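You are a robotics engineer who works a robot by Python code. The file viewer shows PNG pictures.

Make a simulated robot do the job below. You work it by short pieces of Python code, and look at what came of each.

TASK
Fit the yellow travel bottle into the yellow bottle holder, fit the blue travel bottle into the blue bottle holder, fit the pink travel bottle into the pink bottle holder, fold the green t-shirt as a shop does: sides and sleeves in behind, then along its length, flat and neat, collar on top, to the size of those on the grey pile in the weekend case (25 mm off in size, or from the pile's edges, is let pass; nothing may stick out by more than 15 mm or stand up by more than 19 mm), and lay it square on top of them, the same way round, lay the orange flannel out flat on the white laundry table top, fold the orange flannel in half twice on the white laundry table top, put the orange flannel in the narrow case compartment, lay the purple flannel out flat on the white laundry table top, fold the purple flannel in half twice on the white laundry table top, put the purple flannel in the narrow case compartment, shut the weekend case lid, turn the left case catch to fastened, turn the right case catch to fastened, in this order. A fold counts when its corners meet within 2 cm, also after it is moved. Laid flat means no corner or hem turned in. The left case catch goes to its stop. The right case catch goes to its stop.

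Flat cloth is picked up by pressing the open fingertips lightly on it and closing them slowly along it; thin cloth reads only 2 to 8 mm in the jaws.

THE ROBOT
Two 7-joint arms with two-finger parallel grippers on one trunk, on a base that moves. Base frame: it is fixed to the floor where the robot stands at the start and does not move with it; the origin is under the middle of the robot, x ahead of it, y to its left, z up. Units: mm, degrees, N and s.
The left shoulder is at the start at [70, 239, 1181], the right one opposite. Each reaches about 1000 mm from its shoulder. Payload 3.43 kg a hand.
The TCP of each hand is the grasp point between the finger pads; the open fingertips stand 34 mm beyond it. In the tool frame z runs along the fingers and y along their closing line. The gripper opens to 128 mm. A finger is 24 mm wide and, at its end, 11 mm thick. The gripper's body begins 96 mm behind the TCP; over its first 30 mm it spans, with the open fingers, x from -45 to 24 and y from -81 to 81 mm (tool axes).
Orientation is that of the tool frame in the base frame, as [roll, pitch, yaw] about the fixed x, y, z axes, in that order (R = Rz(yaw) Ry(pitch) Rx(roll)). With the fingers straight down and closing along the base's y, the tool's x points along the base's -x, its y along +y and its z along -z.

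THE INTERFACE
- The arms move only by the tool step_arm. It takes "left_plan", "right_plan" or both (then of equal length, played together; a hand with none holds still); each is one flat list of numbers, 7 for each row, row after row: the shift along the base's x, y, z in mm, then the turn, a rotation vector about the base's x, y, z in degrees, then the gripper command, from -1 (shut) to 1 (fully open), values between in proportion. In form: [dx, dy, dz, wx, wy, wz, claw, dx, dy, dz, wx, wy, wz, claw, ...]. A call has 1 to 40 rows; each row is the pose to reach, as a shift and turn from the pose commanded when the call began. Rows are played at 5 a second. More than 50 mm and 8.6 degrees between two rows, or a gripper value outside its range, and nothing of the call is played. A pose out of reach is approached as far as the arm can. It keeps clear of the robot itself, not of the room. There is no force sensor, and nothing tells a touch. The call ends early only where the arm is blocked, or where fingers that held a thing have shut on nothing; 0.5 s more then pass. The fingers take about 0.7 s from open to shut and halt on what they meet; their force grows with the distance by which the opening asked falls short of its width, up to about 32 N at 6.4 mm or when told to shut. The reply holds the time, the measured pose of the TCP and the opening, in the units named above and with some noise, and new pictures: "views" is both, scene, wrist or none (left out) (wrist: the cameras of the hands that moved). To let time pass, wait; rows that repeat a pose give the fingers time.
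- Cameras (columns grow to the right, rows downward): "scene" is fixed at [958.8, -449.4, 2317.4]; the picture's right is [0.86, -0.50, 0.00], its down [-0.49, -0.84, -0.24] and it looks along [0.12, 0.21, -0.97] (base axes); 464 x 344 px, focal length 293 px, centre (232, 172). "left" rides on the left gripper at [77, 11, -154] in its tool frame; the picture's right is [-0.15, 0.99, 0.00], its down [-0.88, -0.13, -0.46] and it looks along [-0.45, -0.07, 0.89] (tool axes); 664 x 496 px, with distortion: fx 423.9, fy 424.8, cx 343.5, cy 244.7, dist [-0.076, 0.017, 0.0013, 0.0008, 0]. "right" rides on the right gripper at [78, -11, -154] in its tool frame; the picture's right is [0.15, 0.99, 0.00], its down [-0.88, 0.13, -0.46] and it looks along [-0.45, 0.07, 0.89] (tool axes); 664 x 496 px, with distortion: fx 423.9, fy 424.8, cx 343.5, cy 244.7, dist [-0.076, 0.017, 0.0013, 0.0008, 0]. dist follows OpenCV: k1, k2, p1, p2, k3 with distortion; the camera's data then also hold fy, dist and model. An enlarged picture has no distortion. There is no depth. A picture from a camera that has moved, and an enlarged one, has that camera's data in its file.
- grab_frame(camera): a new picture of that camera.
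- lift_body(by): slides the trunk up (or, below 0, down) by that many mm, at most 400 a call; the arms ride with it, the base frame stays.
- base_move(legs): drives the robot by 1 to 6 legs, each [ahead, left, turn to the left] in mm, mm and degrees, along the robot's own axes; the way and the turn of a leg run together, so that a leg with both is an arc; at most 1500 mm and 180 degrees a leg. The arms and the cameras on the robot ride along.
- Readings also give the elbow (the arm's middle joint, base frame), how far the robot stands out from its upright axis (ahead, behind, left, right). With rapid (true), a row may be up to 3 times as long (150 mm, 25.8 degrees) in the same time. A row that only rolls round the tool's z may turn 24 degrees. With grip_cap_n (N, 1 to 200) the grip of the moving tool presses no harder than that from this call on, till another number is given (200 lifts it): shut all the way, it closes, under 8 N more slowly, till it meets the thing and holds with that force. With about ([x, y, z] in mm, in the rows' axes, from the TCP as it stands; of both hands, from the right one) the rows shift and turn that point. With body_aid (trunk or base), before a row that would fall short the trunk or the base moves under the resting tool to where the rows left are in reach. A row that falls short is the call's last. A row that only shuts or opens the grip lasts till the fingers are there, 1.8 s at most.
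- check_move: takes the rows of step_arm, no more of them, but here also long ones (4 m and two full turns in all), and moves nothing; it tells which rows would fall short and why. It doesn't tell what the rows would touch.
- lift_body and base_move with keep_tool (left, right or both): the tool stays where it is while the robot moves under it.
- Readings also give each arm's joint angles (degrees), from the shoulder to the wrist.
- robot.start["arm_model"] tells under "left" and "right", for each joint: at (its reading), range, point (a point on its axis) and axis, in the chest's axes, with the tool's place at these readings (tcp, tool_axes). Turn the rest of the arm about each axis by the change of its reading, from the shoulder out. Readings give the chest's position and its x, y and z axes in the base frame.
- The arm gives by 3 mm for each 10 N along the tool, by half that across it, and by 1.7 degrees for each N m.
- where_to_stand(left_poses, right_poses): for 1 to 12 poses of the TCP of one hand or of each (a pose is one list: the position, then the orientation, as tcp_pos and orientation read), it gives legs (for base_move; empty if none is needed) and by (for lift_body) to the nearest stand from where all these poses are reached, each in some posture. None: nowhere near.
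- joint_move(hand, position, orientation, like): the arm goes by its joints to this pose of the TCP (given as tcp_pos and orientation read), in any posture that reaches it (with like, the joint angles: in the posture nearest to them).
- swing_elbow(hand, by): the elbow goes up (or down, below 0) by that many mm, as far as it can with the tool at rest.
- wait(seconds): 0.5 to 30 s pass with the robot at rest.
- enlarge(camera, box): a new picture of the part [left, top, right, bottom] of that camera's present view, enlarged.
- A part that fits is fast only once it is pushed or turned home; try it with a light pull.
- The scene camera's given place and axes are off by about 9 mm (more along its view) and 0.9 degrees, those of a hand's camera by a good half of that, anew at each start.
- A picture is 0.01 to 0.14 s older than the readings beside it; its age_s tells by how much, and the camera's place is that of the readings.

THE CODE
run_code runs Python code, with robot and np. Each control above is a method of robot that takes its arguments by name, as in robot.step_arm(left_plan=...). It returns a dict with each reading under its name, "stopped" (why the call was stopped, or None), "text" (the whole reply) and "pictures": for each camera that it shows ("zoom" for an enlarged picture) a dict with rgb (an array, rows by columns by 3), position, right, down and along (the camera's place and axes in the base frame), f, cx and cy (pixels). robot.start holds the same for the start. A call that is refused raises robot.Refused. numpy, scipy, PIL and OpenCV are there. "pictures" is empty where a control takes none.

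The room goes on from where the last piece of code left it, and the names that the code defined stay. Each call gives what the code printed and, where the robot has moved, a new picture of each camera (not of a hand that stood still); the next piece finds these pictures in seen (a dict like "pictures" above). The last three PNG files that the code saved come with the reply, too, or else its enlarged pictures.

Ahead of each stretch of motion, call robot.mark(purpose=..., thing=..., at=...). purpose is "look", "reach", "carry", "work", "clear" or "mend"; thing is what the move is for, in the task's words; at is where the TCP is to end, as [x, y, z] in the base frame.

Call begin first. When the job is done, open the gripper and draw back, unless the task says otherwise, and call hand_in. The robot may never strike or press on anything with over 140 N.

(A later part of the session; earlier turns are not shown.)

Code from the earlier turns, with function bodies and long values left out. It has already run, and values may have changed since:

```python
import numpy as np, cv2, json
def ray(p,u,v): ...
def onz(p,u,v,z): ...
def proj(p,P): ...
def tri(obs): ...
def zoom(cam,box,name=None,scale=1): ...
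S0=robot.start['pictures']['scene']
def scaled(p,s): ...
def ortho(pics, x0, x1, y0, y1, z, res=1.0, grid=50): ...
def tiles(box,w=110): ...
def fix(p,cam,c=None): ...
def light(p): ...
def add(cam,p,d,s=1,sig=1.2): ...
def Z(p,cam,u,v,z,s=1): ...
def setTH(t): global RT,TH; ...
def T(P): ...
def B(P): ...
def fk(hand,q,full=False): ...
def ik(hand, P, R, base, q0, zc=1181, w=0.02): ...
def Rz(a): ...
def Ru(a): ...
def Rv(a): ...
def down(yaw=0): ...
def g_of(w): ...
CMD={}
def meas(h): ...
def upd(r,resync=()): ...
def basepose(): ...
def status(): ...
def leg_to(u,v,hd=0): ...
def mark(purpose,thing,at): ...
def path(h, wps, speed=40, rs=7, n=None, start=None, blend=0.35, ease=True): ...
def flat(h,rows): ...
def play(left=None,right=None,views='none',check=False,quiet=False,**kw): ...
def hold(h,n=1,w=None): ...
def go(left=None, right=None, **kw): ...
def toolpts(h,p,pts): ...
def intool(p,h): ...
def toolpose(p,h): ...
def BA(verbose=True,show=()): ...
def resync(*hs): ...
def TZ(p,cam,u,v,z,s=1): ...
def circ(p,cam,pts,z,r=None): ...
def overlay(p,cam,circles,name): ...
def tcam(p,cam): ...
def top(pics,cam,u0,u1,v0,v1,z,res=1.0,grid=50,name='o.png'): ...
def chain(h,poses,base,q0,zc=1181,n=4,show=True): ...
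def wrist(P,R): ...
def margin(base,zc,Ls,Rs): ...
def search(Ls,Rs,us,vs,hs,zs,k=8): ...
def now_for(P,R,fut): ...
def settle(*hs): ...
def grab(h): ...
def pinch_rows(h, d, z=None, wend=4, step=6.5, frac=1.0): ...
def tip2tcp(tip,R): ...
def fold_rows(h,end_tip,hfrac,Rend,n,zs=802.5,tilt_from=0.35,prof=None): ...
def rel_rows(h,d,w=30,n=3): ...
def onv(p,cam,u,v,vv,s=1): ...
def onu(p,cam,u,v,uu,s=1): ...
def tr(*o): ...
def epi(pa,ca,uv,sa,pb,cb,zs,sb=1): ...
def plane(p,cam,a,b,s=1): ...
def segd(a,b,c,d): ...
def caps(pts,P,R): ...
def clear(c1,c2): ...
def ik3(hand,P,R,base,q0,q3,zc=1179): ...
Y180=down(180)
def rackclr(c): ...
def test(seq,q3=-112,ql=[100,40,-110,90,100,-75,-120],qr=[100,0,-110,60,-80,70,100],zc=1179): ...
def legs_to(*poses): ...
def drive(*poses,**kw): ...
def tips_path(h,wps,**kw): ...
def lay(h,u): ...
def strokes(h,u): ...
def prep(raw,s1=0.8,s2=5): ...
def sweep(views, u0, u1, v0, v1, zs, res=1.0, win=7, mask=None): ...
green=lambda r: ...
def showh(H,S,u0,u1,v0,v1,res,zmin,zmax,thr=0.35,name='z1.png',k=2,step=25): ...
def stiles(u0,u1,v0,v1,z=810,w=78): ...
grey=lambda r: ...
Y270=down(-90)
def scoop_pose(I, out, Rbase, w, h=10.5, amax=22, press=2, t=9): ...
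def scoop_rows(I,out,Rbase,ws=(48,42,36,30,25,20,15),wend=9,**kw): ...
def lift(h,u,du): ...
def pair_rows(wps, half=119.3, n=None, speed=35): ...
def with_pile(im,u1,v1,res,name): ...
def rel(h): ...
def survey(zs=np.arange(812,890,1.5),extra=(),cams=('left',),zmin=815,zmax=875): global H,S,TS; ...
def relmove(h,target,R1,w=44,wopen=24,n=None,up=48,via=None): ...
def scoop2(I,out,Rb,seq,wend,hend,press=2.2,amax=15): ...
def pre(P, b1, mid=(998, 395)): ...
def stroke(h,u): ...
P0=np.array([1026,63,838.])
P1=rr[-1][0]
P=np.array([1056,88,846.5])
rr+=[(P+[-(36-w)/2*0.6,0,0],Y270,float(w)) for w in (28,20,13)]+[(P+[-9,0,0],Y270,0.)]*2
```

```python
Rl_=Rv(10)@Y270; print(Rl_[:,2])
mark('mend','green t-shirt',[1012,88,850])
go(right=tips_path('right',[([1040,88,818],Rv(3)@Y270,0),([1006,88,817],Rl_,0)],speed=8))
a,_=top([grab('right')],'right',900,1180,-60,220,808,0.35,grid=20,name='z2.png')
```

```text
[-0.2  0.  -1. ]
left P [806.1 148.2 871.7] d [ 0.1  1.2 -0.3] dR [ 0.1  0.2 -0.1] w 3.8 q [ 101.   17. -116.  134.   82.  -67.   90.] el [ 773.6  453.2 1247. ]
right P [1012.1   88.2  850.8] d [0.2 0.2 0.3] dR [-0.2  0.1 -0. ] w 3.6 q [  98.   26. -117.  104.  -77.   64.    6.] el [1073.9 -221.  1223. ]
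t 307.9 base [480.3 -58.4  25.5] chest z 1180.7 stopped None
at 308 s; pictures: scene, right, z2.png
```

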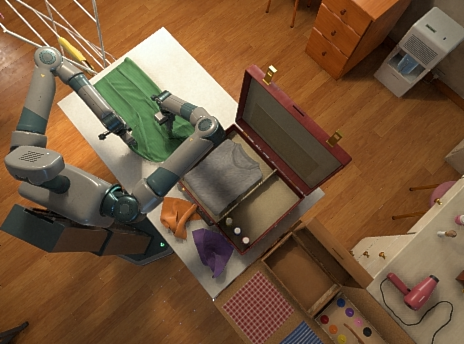

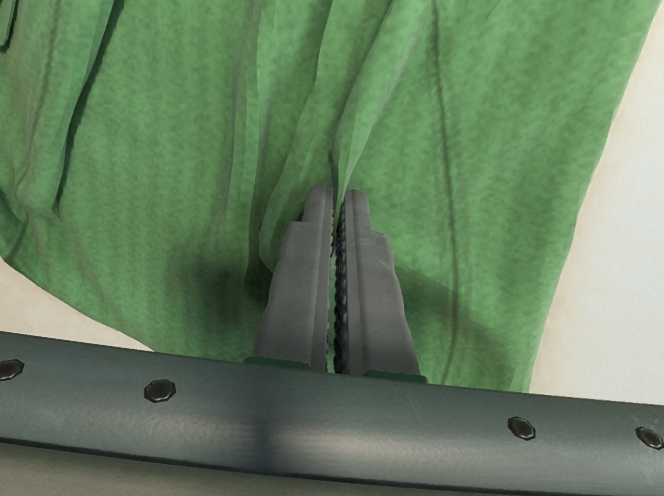

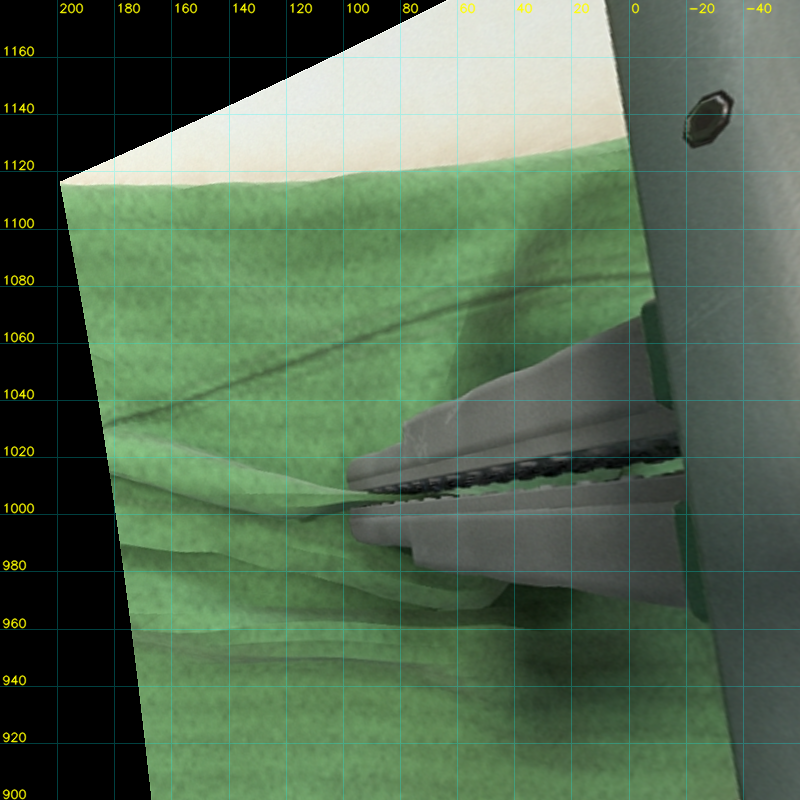

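```python
zr=zoom('right',[150,0,480,340],'z1.png',1.5)
TS2=stiles(780,1220,-140,640,810,78)
im,_=top(TS2,'scene',780,1220,-150,650,806,0.6,name='z2.png')
zl=zoom('left',[40,250,660,480],'z3.png',1.7)
```

```text
at 308 s; pictures: z1.png, z2.png, z3.png
```

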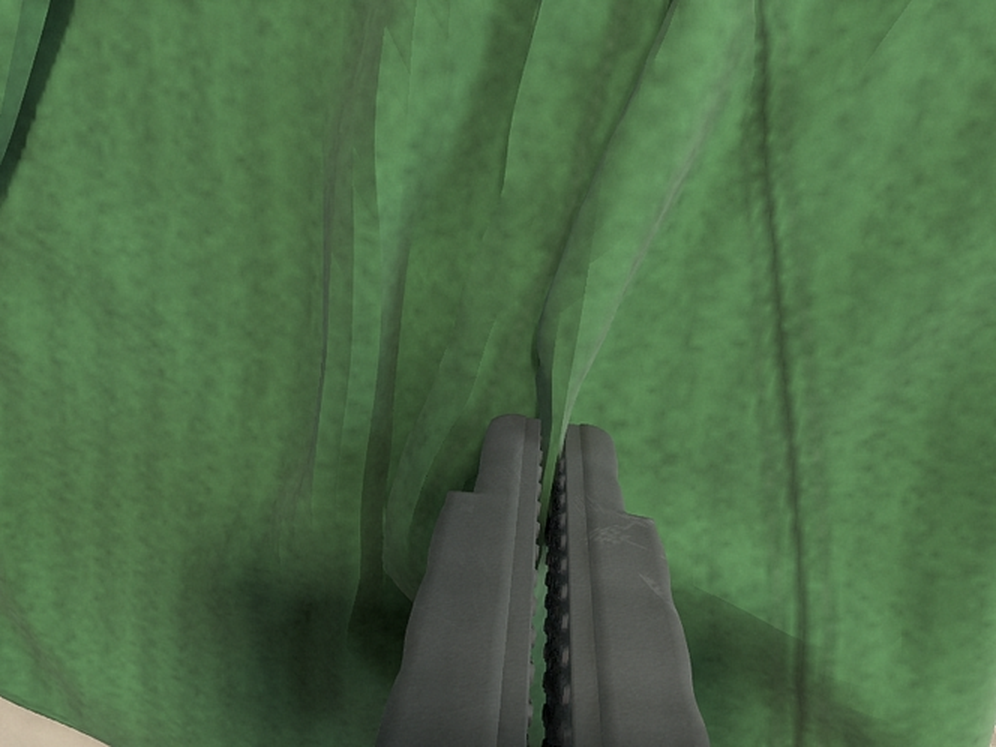

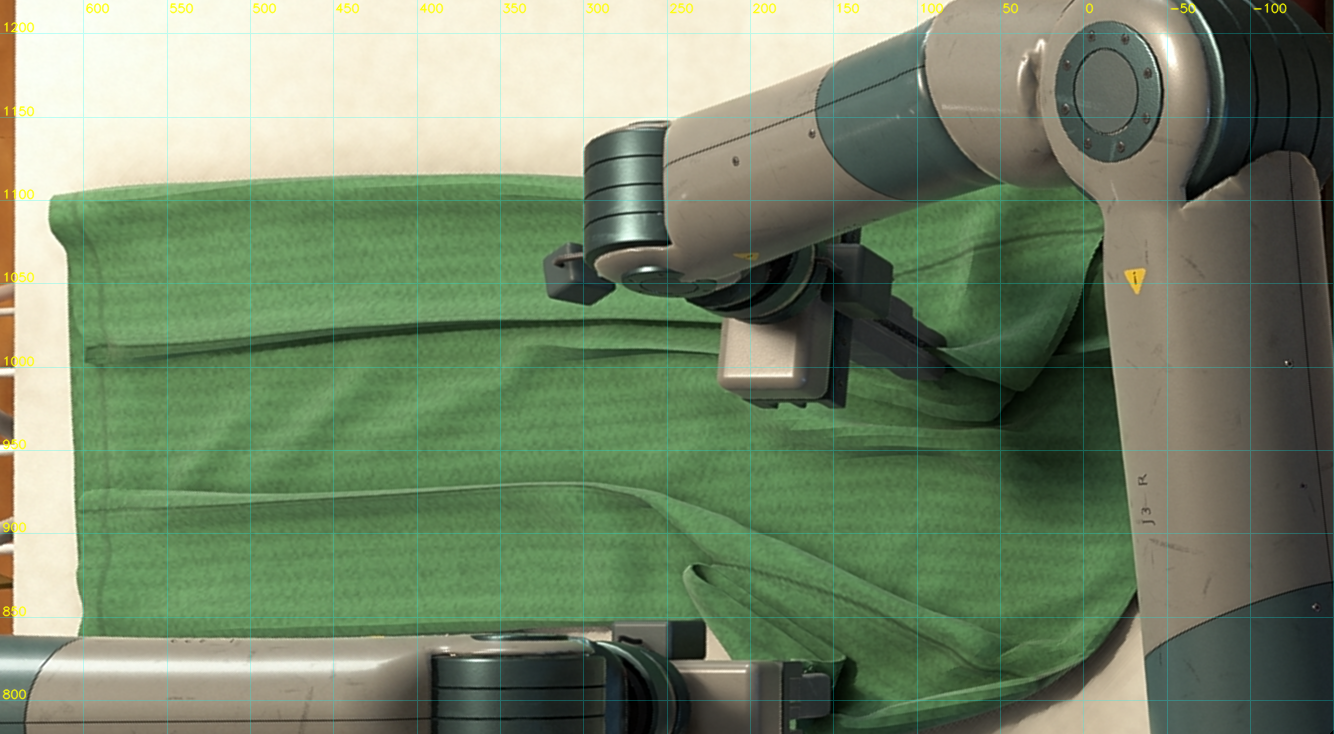

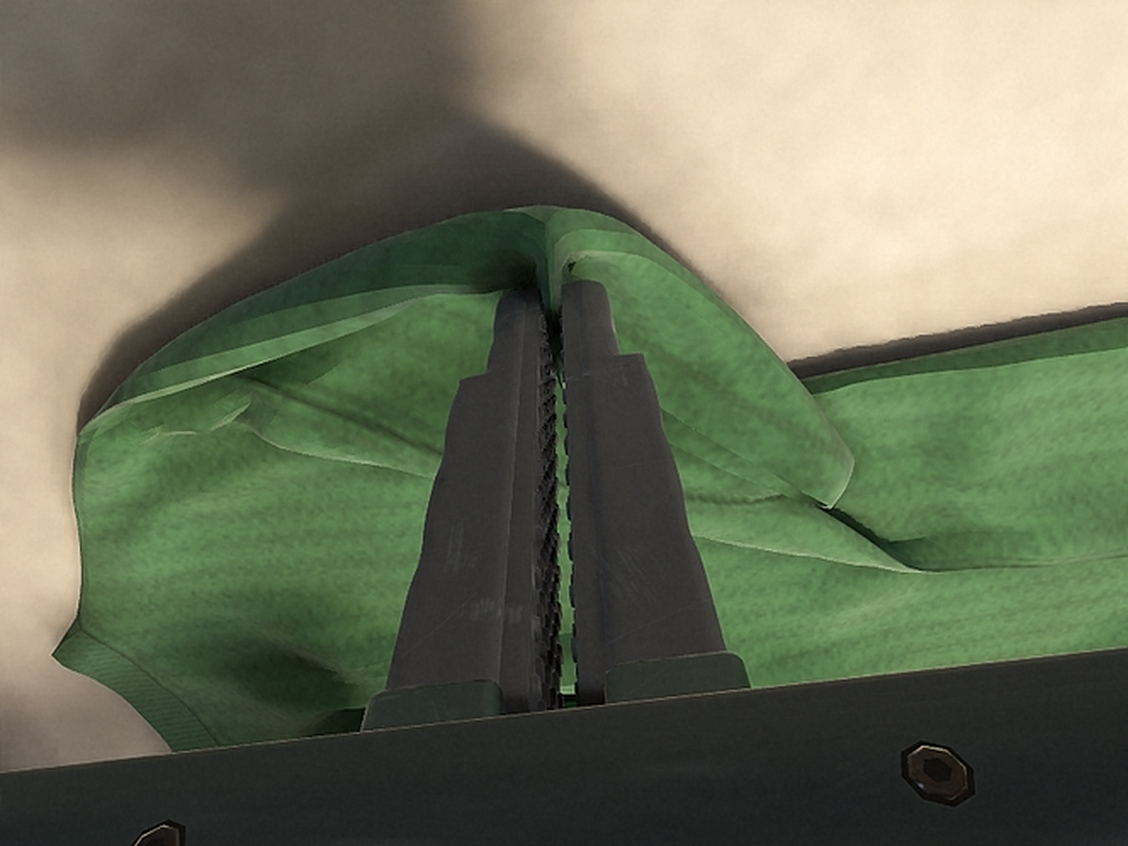

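```python
P0=np.array([1007,88,838.3])
mark('mend','green t-shirt',P0)
rr=path('right',[(P0,Y270,0)],n=4)
rr+=[(P0-[(w-4)/2,0,0],Y270,float(w)) for w in (13,20,27,34,41,41)]
P1=rr[-1][0]
rr+=[(P1+[0,0,6],Y270,41.),(P1+[4,0,24],Y270,41.),(P1+[16,0,48],Y270,41.),(P1+[36,-4,66],Y270,41.),(P1+[50,-8,72],Y270,41.)]
go(right=rr)
zr=zoom('right',[100,0,560,345],'z1.png',1.5)
a,_=top([grab('right')],'right',860,1180,-80,220,808,0.35,grid=20,name='z2.png')
```

```text
left P [806.2 148.2 871.6] d [ 0.2  1.2 -0.4] dR [ 0.2  0.2 -0.1] w 3.8 q [ 102.   17. -116.  134.   82.  -66.   91.] el [ 773.4  452.2 1250. ]
right P [1038.9   80.1  910.5] d [0.4 0.1 0.2] dR [ 0.1  0.1 -0.1] w 40.7 q [ 107.   27. -118.  109.  -82.   66.   12.] el [1064.7 -232.6 1281. ]
t 311.5 base [480.3 -58.4  25.5] chest z 1180.1 stopped None
at 312 s; pictures: scene, right, z1.png, z2.png
```

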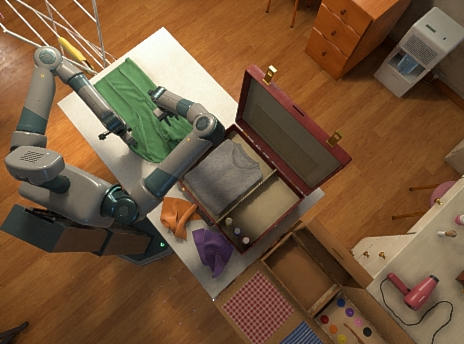

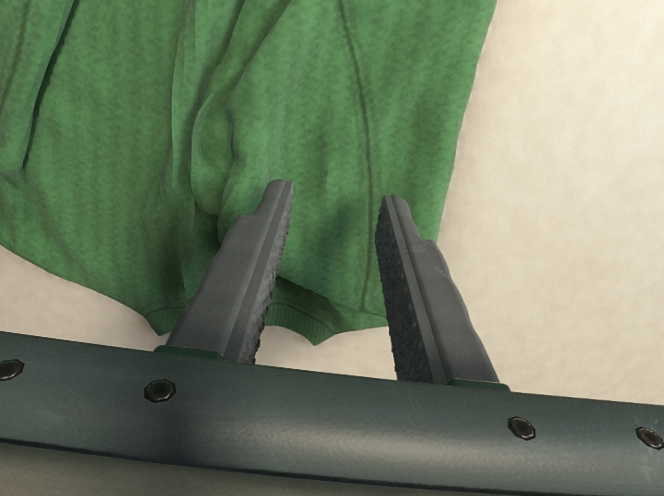

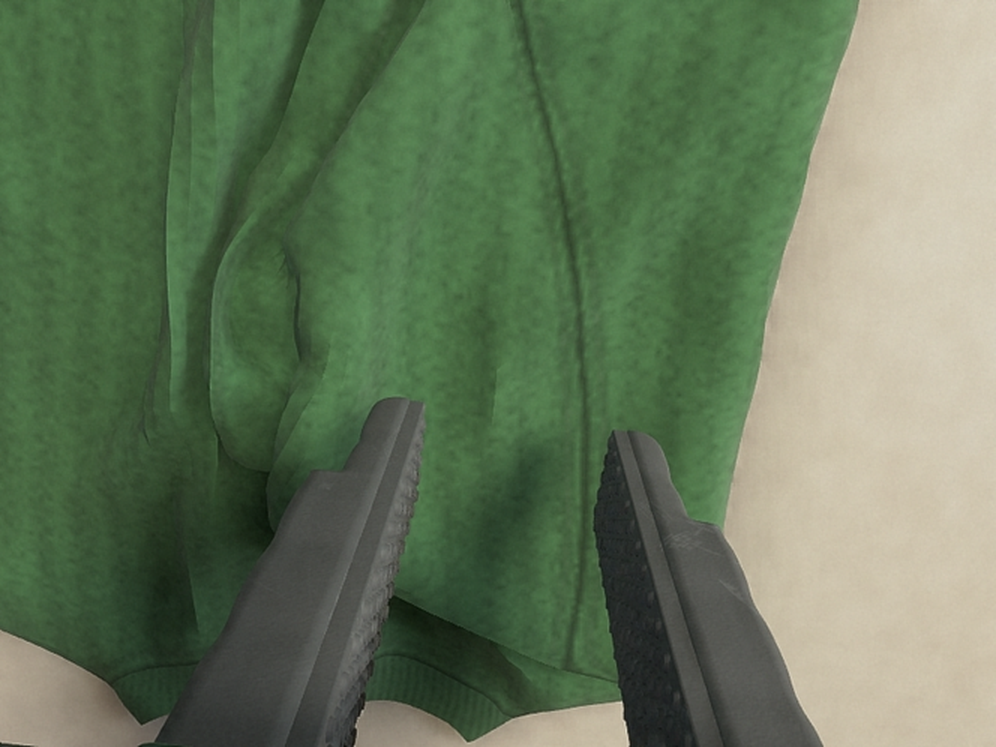

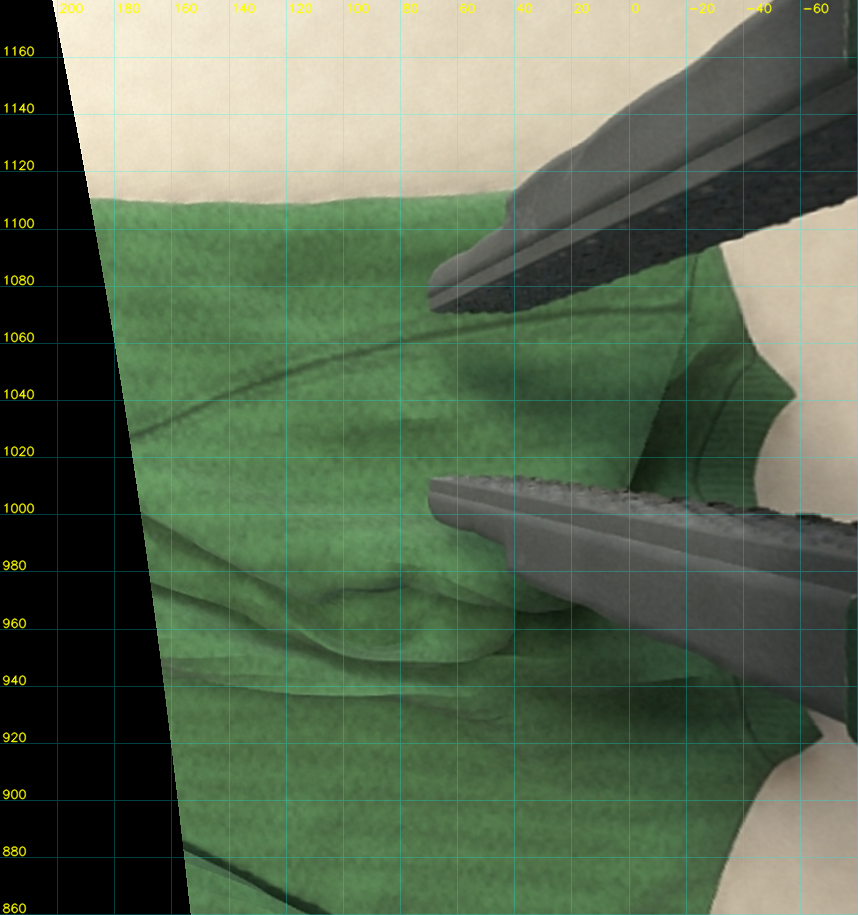

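```python
op=np.array([1.,0,0]); IR=np.array([1083,55,805.])
P,R=scoop_pose(IR,op,Y270,40,h=5.2,press=2.2)
mark('mend','green t-shirt',P)
rr=path('right',[(P+[-3,0,35],R,40),(P,R,40)],speed=[24,13])
go(right=rr)
zr=zoom('right',[200,60,520,330],'z1.png',1.2)
```

```text
left P [805.6 147.9 872. ] d [-0.4  0.9  0. ] dR [ 0.2  0.1 -0.1] w 3.8 q [ 102.   17. -116.  134.   82.  -66.   91.] el [ 773.4  452.2 1250. ]
right P [1106.8   55.4  837.1] d [0.3 0.4 2.6] dR [-0.  -0.1 -0. ] w 40.7 q [  98.   30. -120.   94.  -77.   65.   -7.] el [1074.4 -246.5 1218. ]
t 313.5 base [480.3 -58.4  25.5] chest z 1179.4 stopped None
at 314 s; pictures: scene, right, z1.png
```

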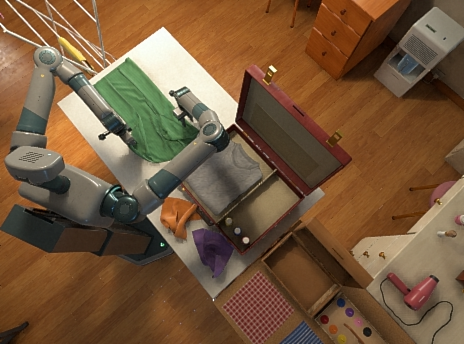

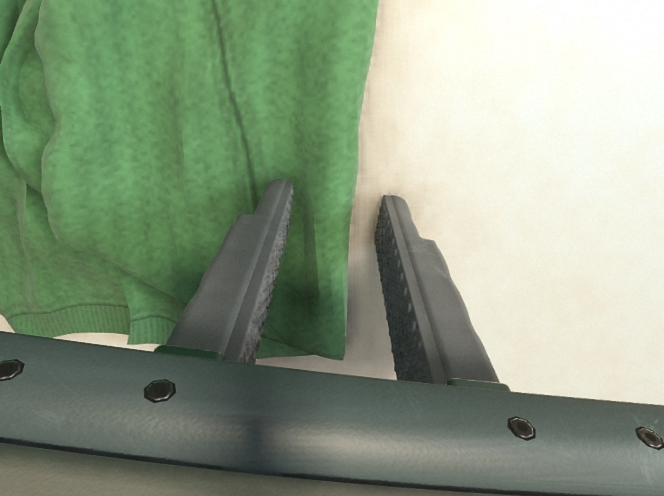

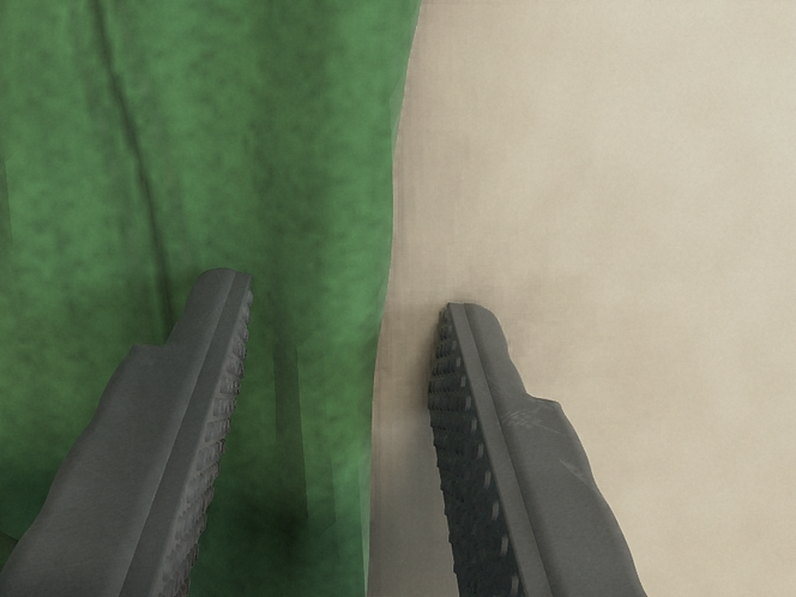

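```python
rr=scoop_rows(IR,op,Y270,ws=(34,28,22,16),wend=7,h=5.2,press=2.2,amax=15)
go(right=rr)
P,R,_=CMD['right']
mark('mend','green t-shirt',P+[36,0,6])
go(right=path('right',[(P+[4,0,7],R,0),(P+[36,0,7],R,0)],speed=9))
zr=zoom('right',[0,0,480,360],'z1.png',1.5)
a,_=top([grab('right')],'right',860,1180,-80,220,808,0.35,grid=20,name='z2.png')
TS2=stiles(780,1220,-140,640,810,78)
im,_=top(TS2,'scene',780,1220,-150,650,806,0.6,name='z3.png')
```

```text
left P [806.  148.1 871.7] d [ 0.   1.1 -0.3] dR [ 0.2  0.1 -0.1] w 3.8 q [ 102.   17. -116.  134.   82.  -66.   91.] el [ 773.4  452.2 1250. ]
right P [1096.3   55.6  836.3] d [1.1 0.6 1.6] dR [ 0.   0.1 -0. ] w 3.6 q [  95.   30. -117.   88.  -68.   69.  -14.] el [1076.2 -247.9 1200. ]
t 315.3 base [480.3 -58.4  25.5] chest z 1179.2 stopped None
left P [806.3 148.2 871.7] d [ 0.3  1.2 -0.3] dR [ 0.2  0.2 -0.1] w 3.8 q [ 102.   17. -116.  134.   82.  -66.   91.] el [ 773.4  452.2 1250. ]
right P [1131.2   55.1  841.4] d [-0.   0.1 -0.3] dR [ 0.   0.2 -0. ] w 3.6 q [  94.   29. -115.   81.  -67.   72.  -20.] el [1076.4 -240.8 1195. ]
t 316.9 base [480.3 -58.4  25.5] chest z 1179.2 stopped None
at 317 s; pictures: scene, right, z1.png, z2.png, z3.png
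```

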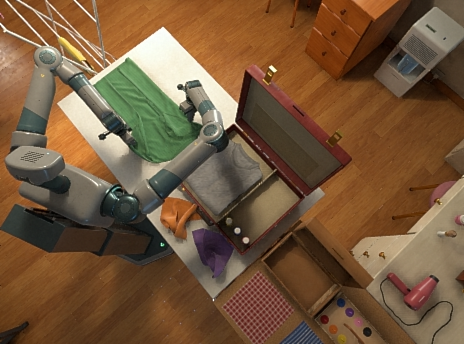

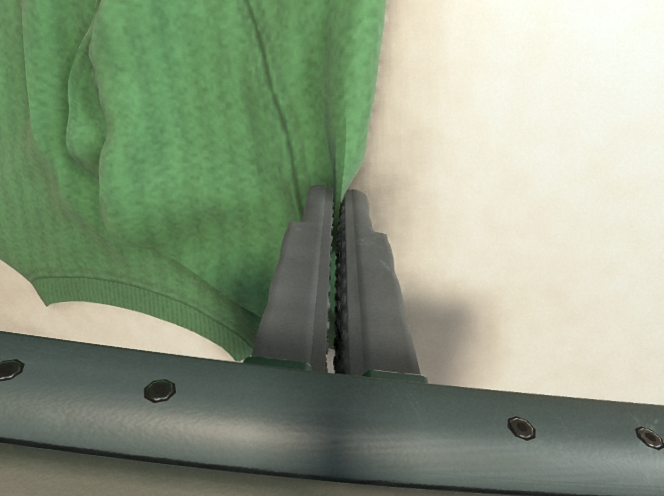

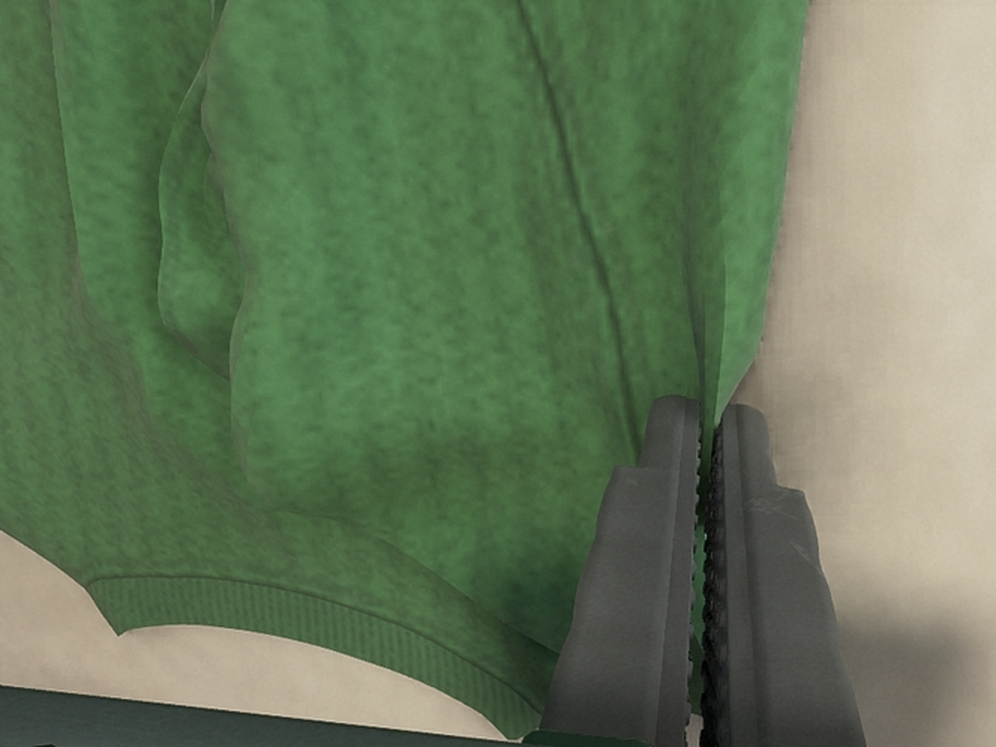

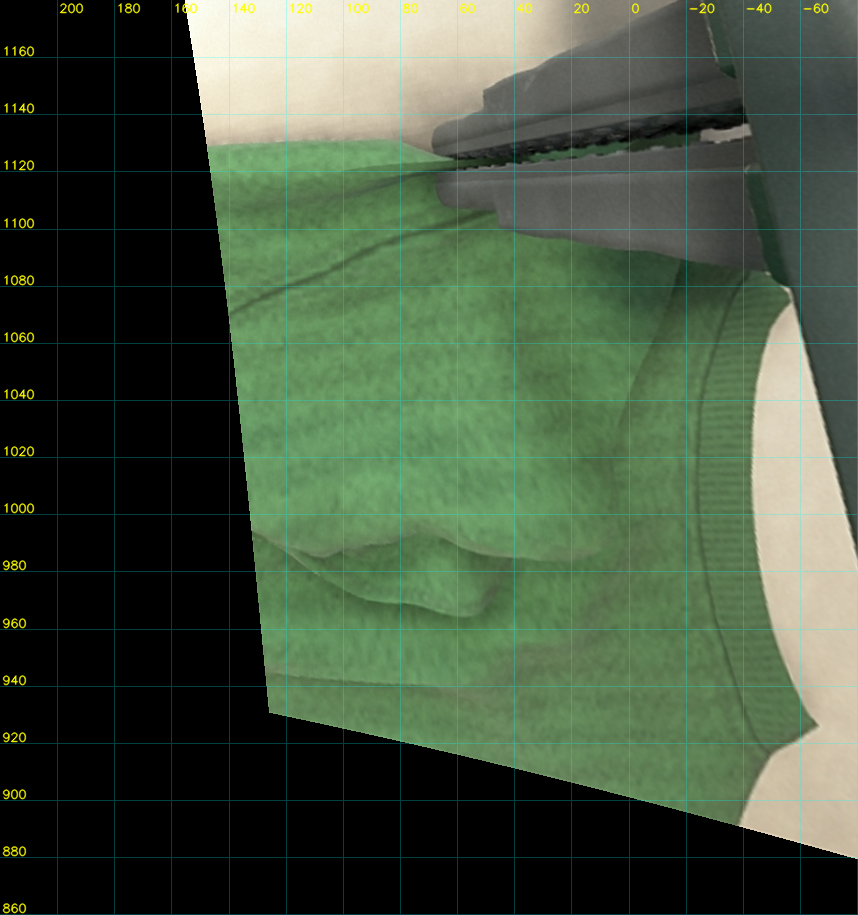

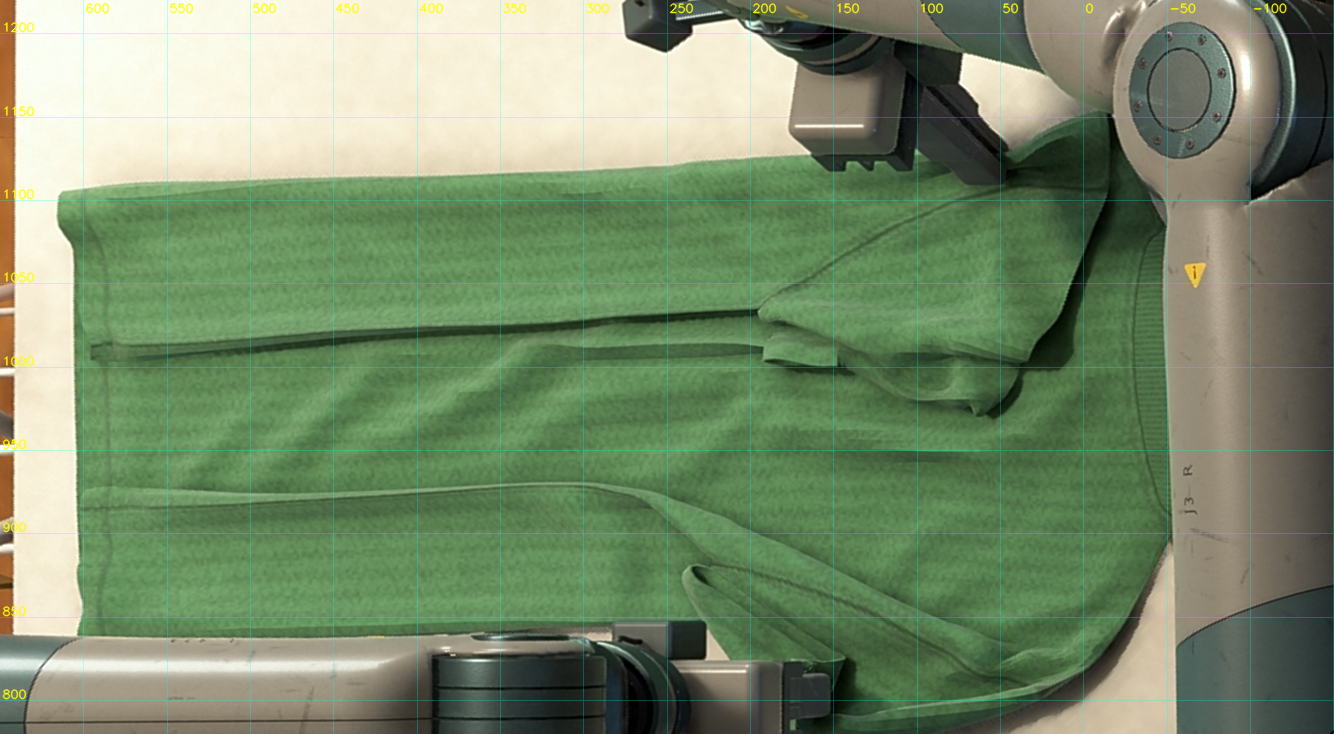

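```python
P,R,_=CMD['right']; t=P+34*R[:,2]; print(t)
K=[(t[0]+1,808,-10,16),(t[0]+5,808,-8,18),(t[0]+14,808,-6,18),(t[0]+26,808,-4,18),(t[0]+36,810,-2,18),(t[0]+38,826,0,18)]
rr=[(tip2tcp([u,55,z],Rv(-a)@Y270),Rv(-a)@Y270,float(w)) for u,z,a,w in K]
rr+=path('right',[([1140,60,895],Y270,30),([1000,80,900],Y270,40)],speed=[26,34],start=rr[-1])
mark('mend','green t-shirt',[1000,80,900])
go(right=rr)
zr=zoom('right',[130,0,490,270],'z1.png',1.5)
TS2=stiles(780,1220,-140,300,810,78)
im,_=top(TS2,'scene',780,1220,-150,300,806,0.5,name='z3.png')
```

```text
[1122.4   55.   808.9]
left P [806.3 148.2 871.6] d [ 0.3  1.2 -0.4] dR [ 0.1  0.2 -0.1] w 3.8 q [ 102.   17. -116.  134.   82.  -66.   90.] el [ 773.4  452.2 1250. ]
right P [1000.4   80.1  899.6] d [ 0.4  0.1 -0.4] dR [ 0.1 -0.  -0. ] w 39.5 q [ 107.   25. -119.  114.  -84.   64.   19.] el [1063.9 -220.3 1282.1]
t 320.3 base [480.3 -58.4  25.5] chest z 1179.4 stopped None
at 320 s; pictures: scene, right, z1.png, z3.png
```

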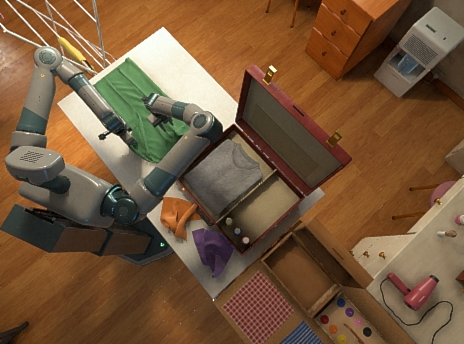

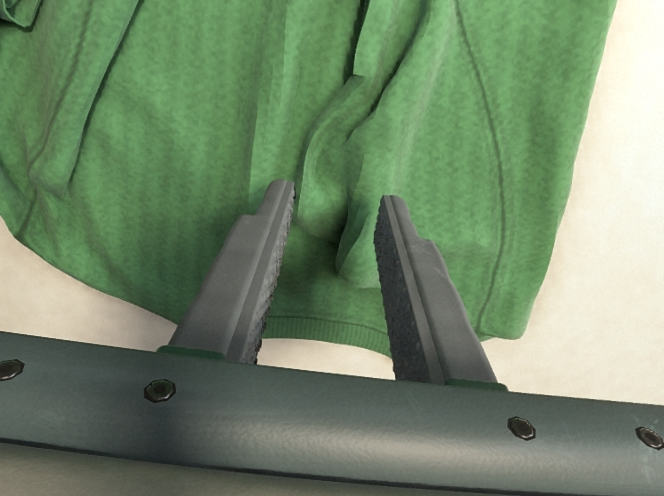

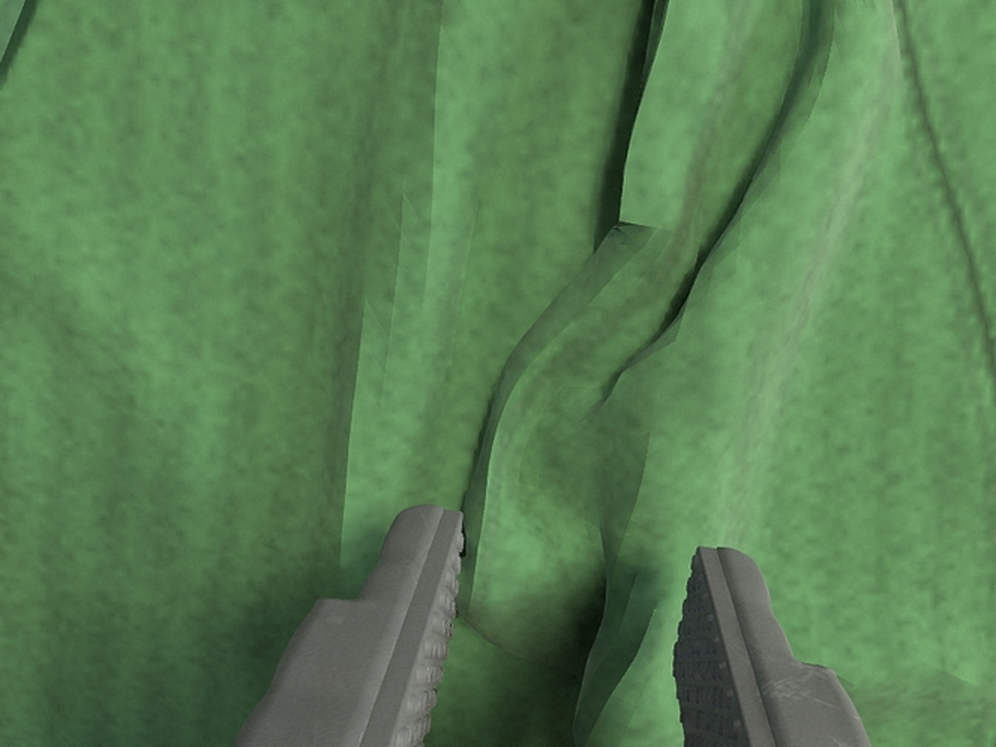

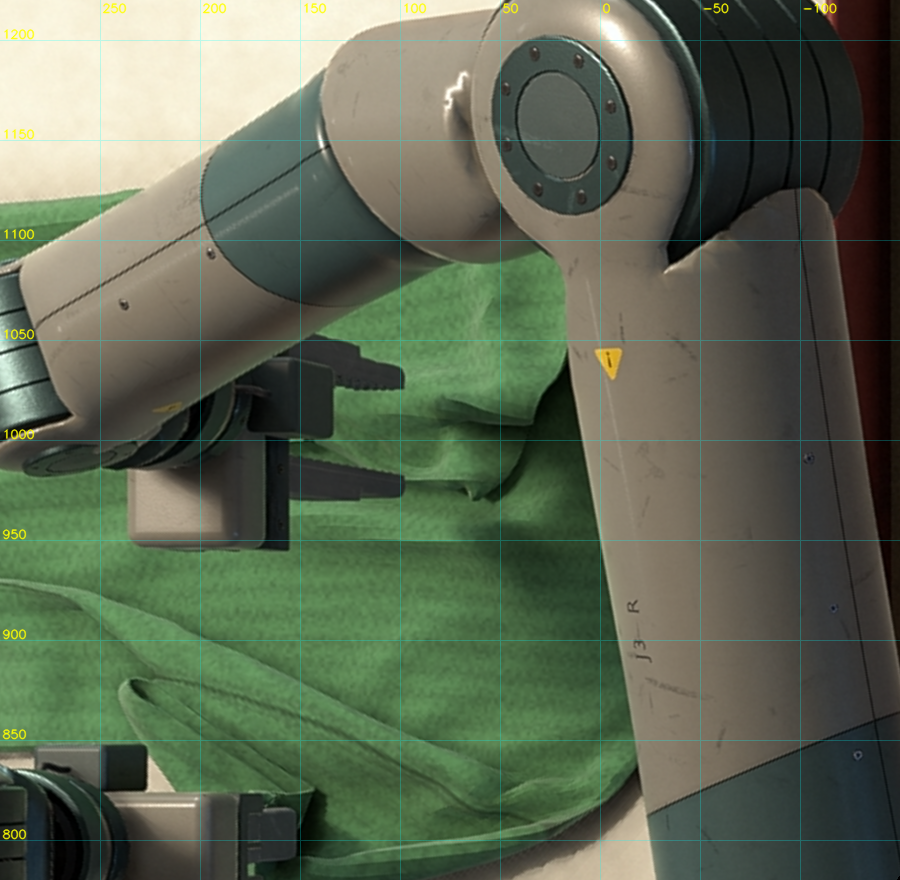

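```python
V=[[tcam(p,'scene') for p in TS2],[tcam(zr,'right'),tcam(grab('right'),'right')]]
H,S=sweep(V,920,1080,0,160,np.arange(800,840,0.5),0.4,3.5,green)
showh(H,S,920,1080,0,160,0.4,800,830,name='z1.png',k=2,step=10)
uv=proj(fix(S0,'scene'),B([[990,65,812]]))[0]
zs=zoom('scene',[uv[0]-12,uv[1]-9,uv[0]+12,uv[1]+9],'z2.png',2)
a,_=top([zr,grab('right')],'right',920,1080,0,160,812,0.2,grid=10,name='z3.png')
```

```text
at 320 s; pictures: z1.png, z2.png, z3.png
```

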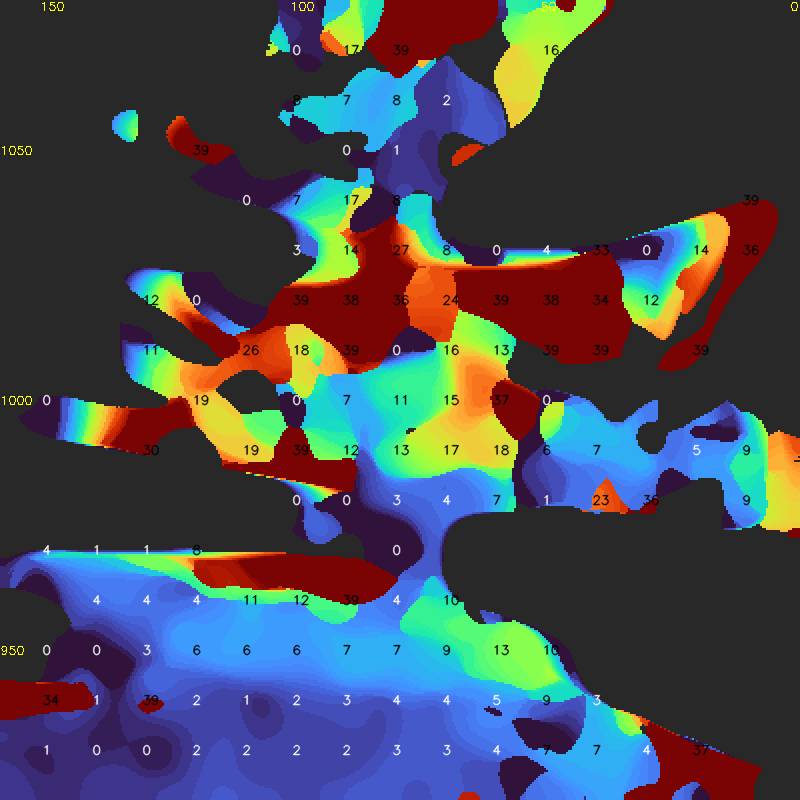

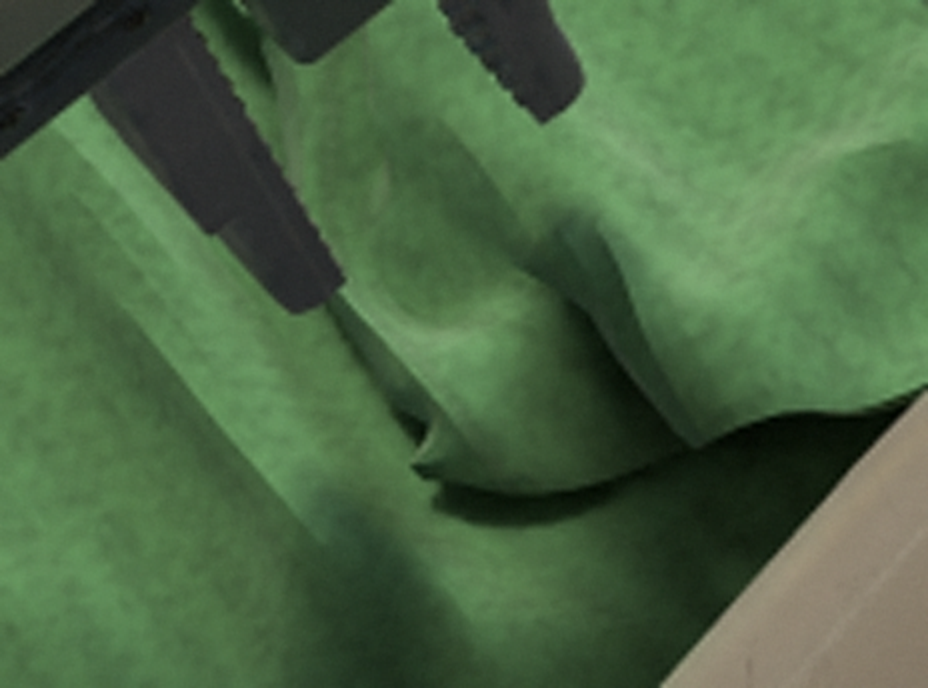

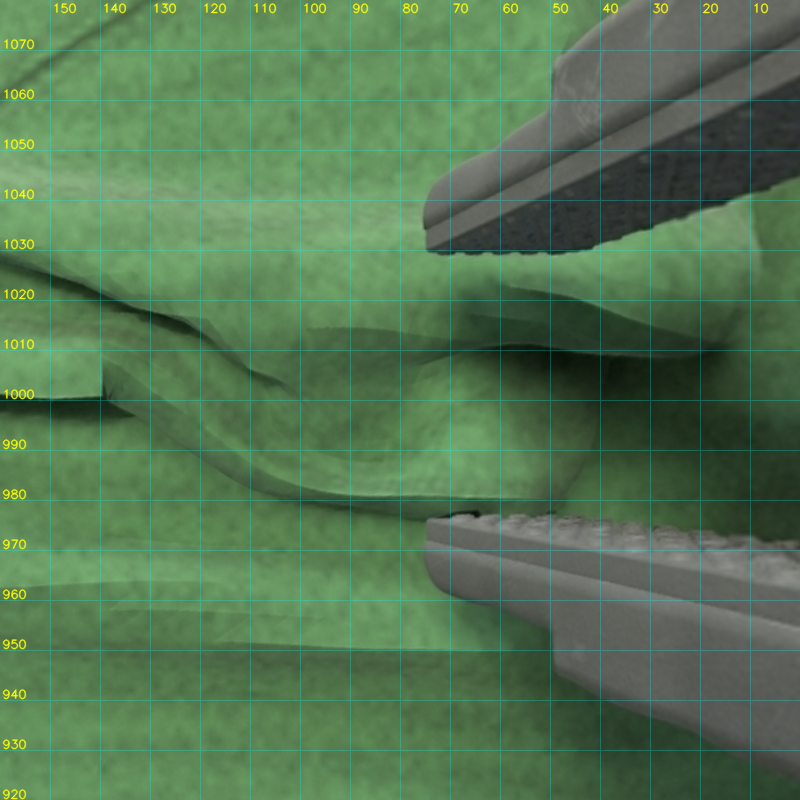

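```python
P=np.array([987,65,843.6])
mark('mend','green t-shirt',P)
rr=path('right',[(P+[0,0,24],Y270,32),(P,Y270,32)],speed=[18,11])
rr+=[(P+[(32-w)/2*0.7,0,0],Y270,float(w)) for w in (25,19,13)]+[(P+[10,0,0],Y270,0.)]*2
rr+=path('right',[(P+[16,0,40],Y270,0)],speed=12,start=rr[-1])
go(right=rr)
zr=zoom('right',[130,0,490,300],'z1.png',1.5)
```

```text
left P [806.2 148.2 871.6] d [ 0.2  1.2 -0.4] dR [ 0.1  0.2 -0.1] w 3.8 q [ 101.   17. -116.  134.   82.  -66.   91.] el [ 773.4  452.2 1250. ]
right P [1003.5   64.8  882.9] d [ 0.5 -0.2 -0.7] dR [ 0.   0.4 -0. ] w 4.2 q [ 105.   27. -120.  115.  -86.   63.   19.] el [1066.7 -233.  1270. ]
t 323.9 base [480.3 -58.4  25.5] chest z 1180.8 stopped None
at 324 s; pictures: scene, right, z1.png
```

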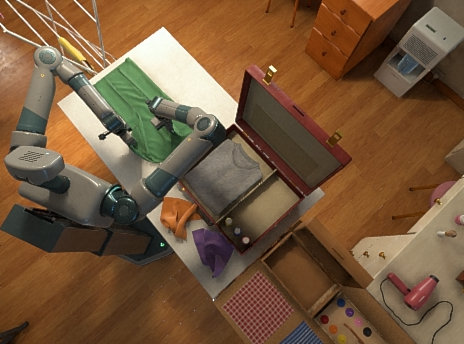

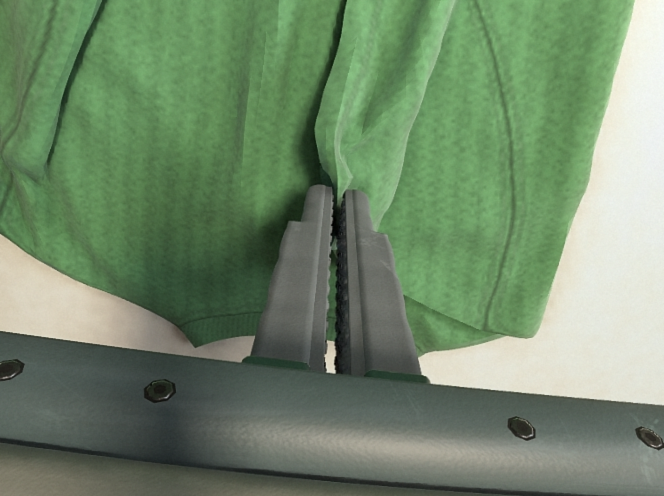

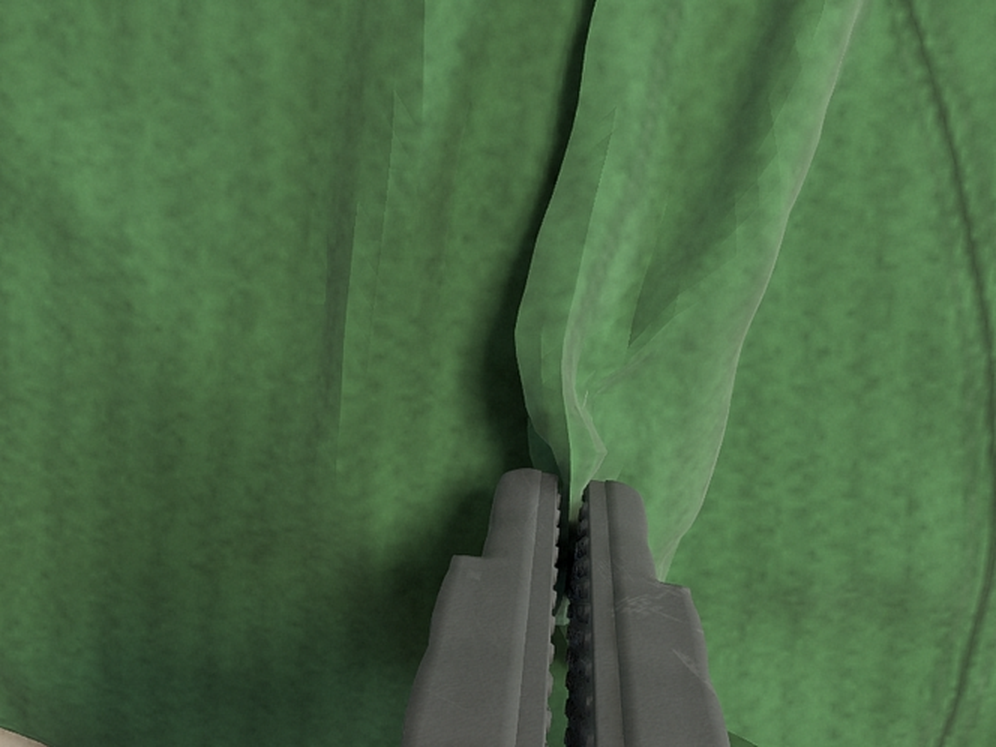

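```python
mark('mend','green t-shirt',[975,68,944])
go(right=path('right',[([1008,66,935],Y270,0),([995,67,952],Y270,0),([972,68,944],Y270,0)],speed=13))
a,_=top([grab('right')],'right',860,1180,-80,260,806,0.4,grid=20,name='z2.png')
TS2=stiles(780,1220,-140,640,810,78)
im,_=top(TS2,'scene',780,1220,-150,650,806,0.6,name='z3.png')
```

```text
left P [806.1 148.3 871.6] d [ 0.1  1.3 -0.4] dR [ 0.1  0.2 -0.1] w 3.8 q [ 102.   17. -116.  134.   82.  -66.   90.] el [ 773.4  452.2 1250. ]
right P [972.   68.8 944.4] d [-0.   0.8  0.4] dR [-0.3  0.1 -0. ] w 4.2 q [ 112.   26. -117.  120.  -80.   66.   22.] el [1054.7 -231.8 1314. ]
t 326.2 base [480.3 -58.4  25.5] chest z 1179.0 stopped None
at 326 s; pictures: scene, right, z2.png, z3.png
```

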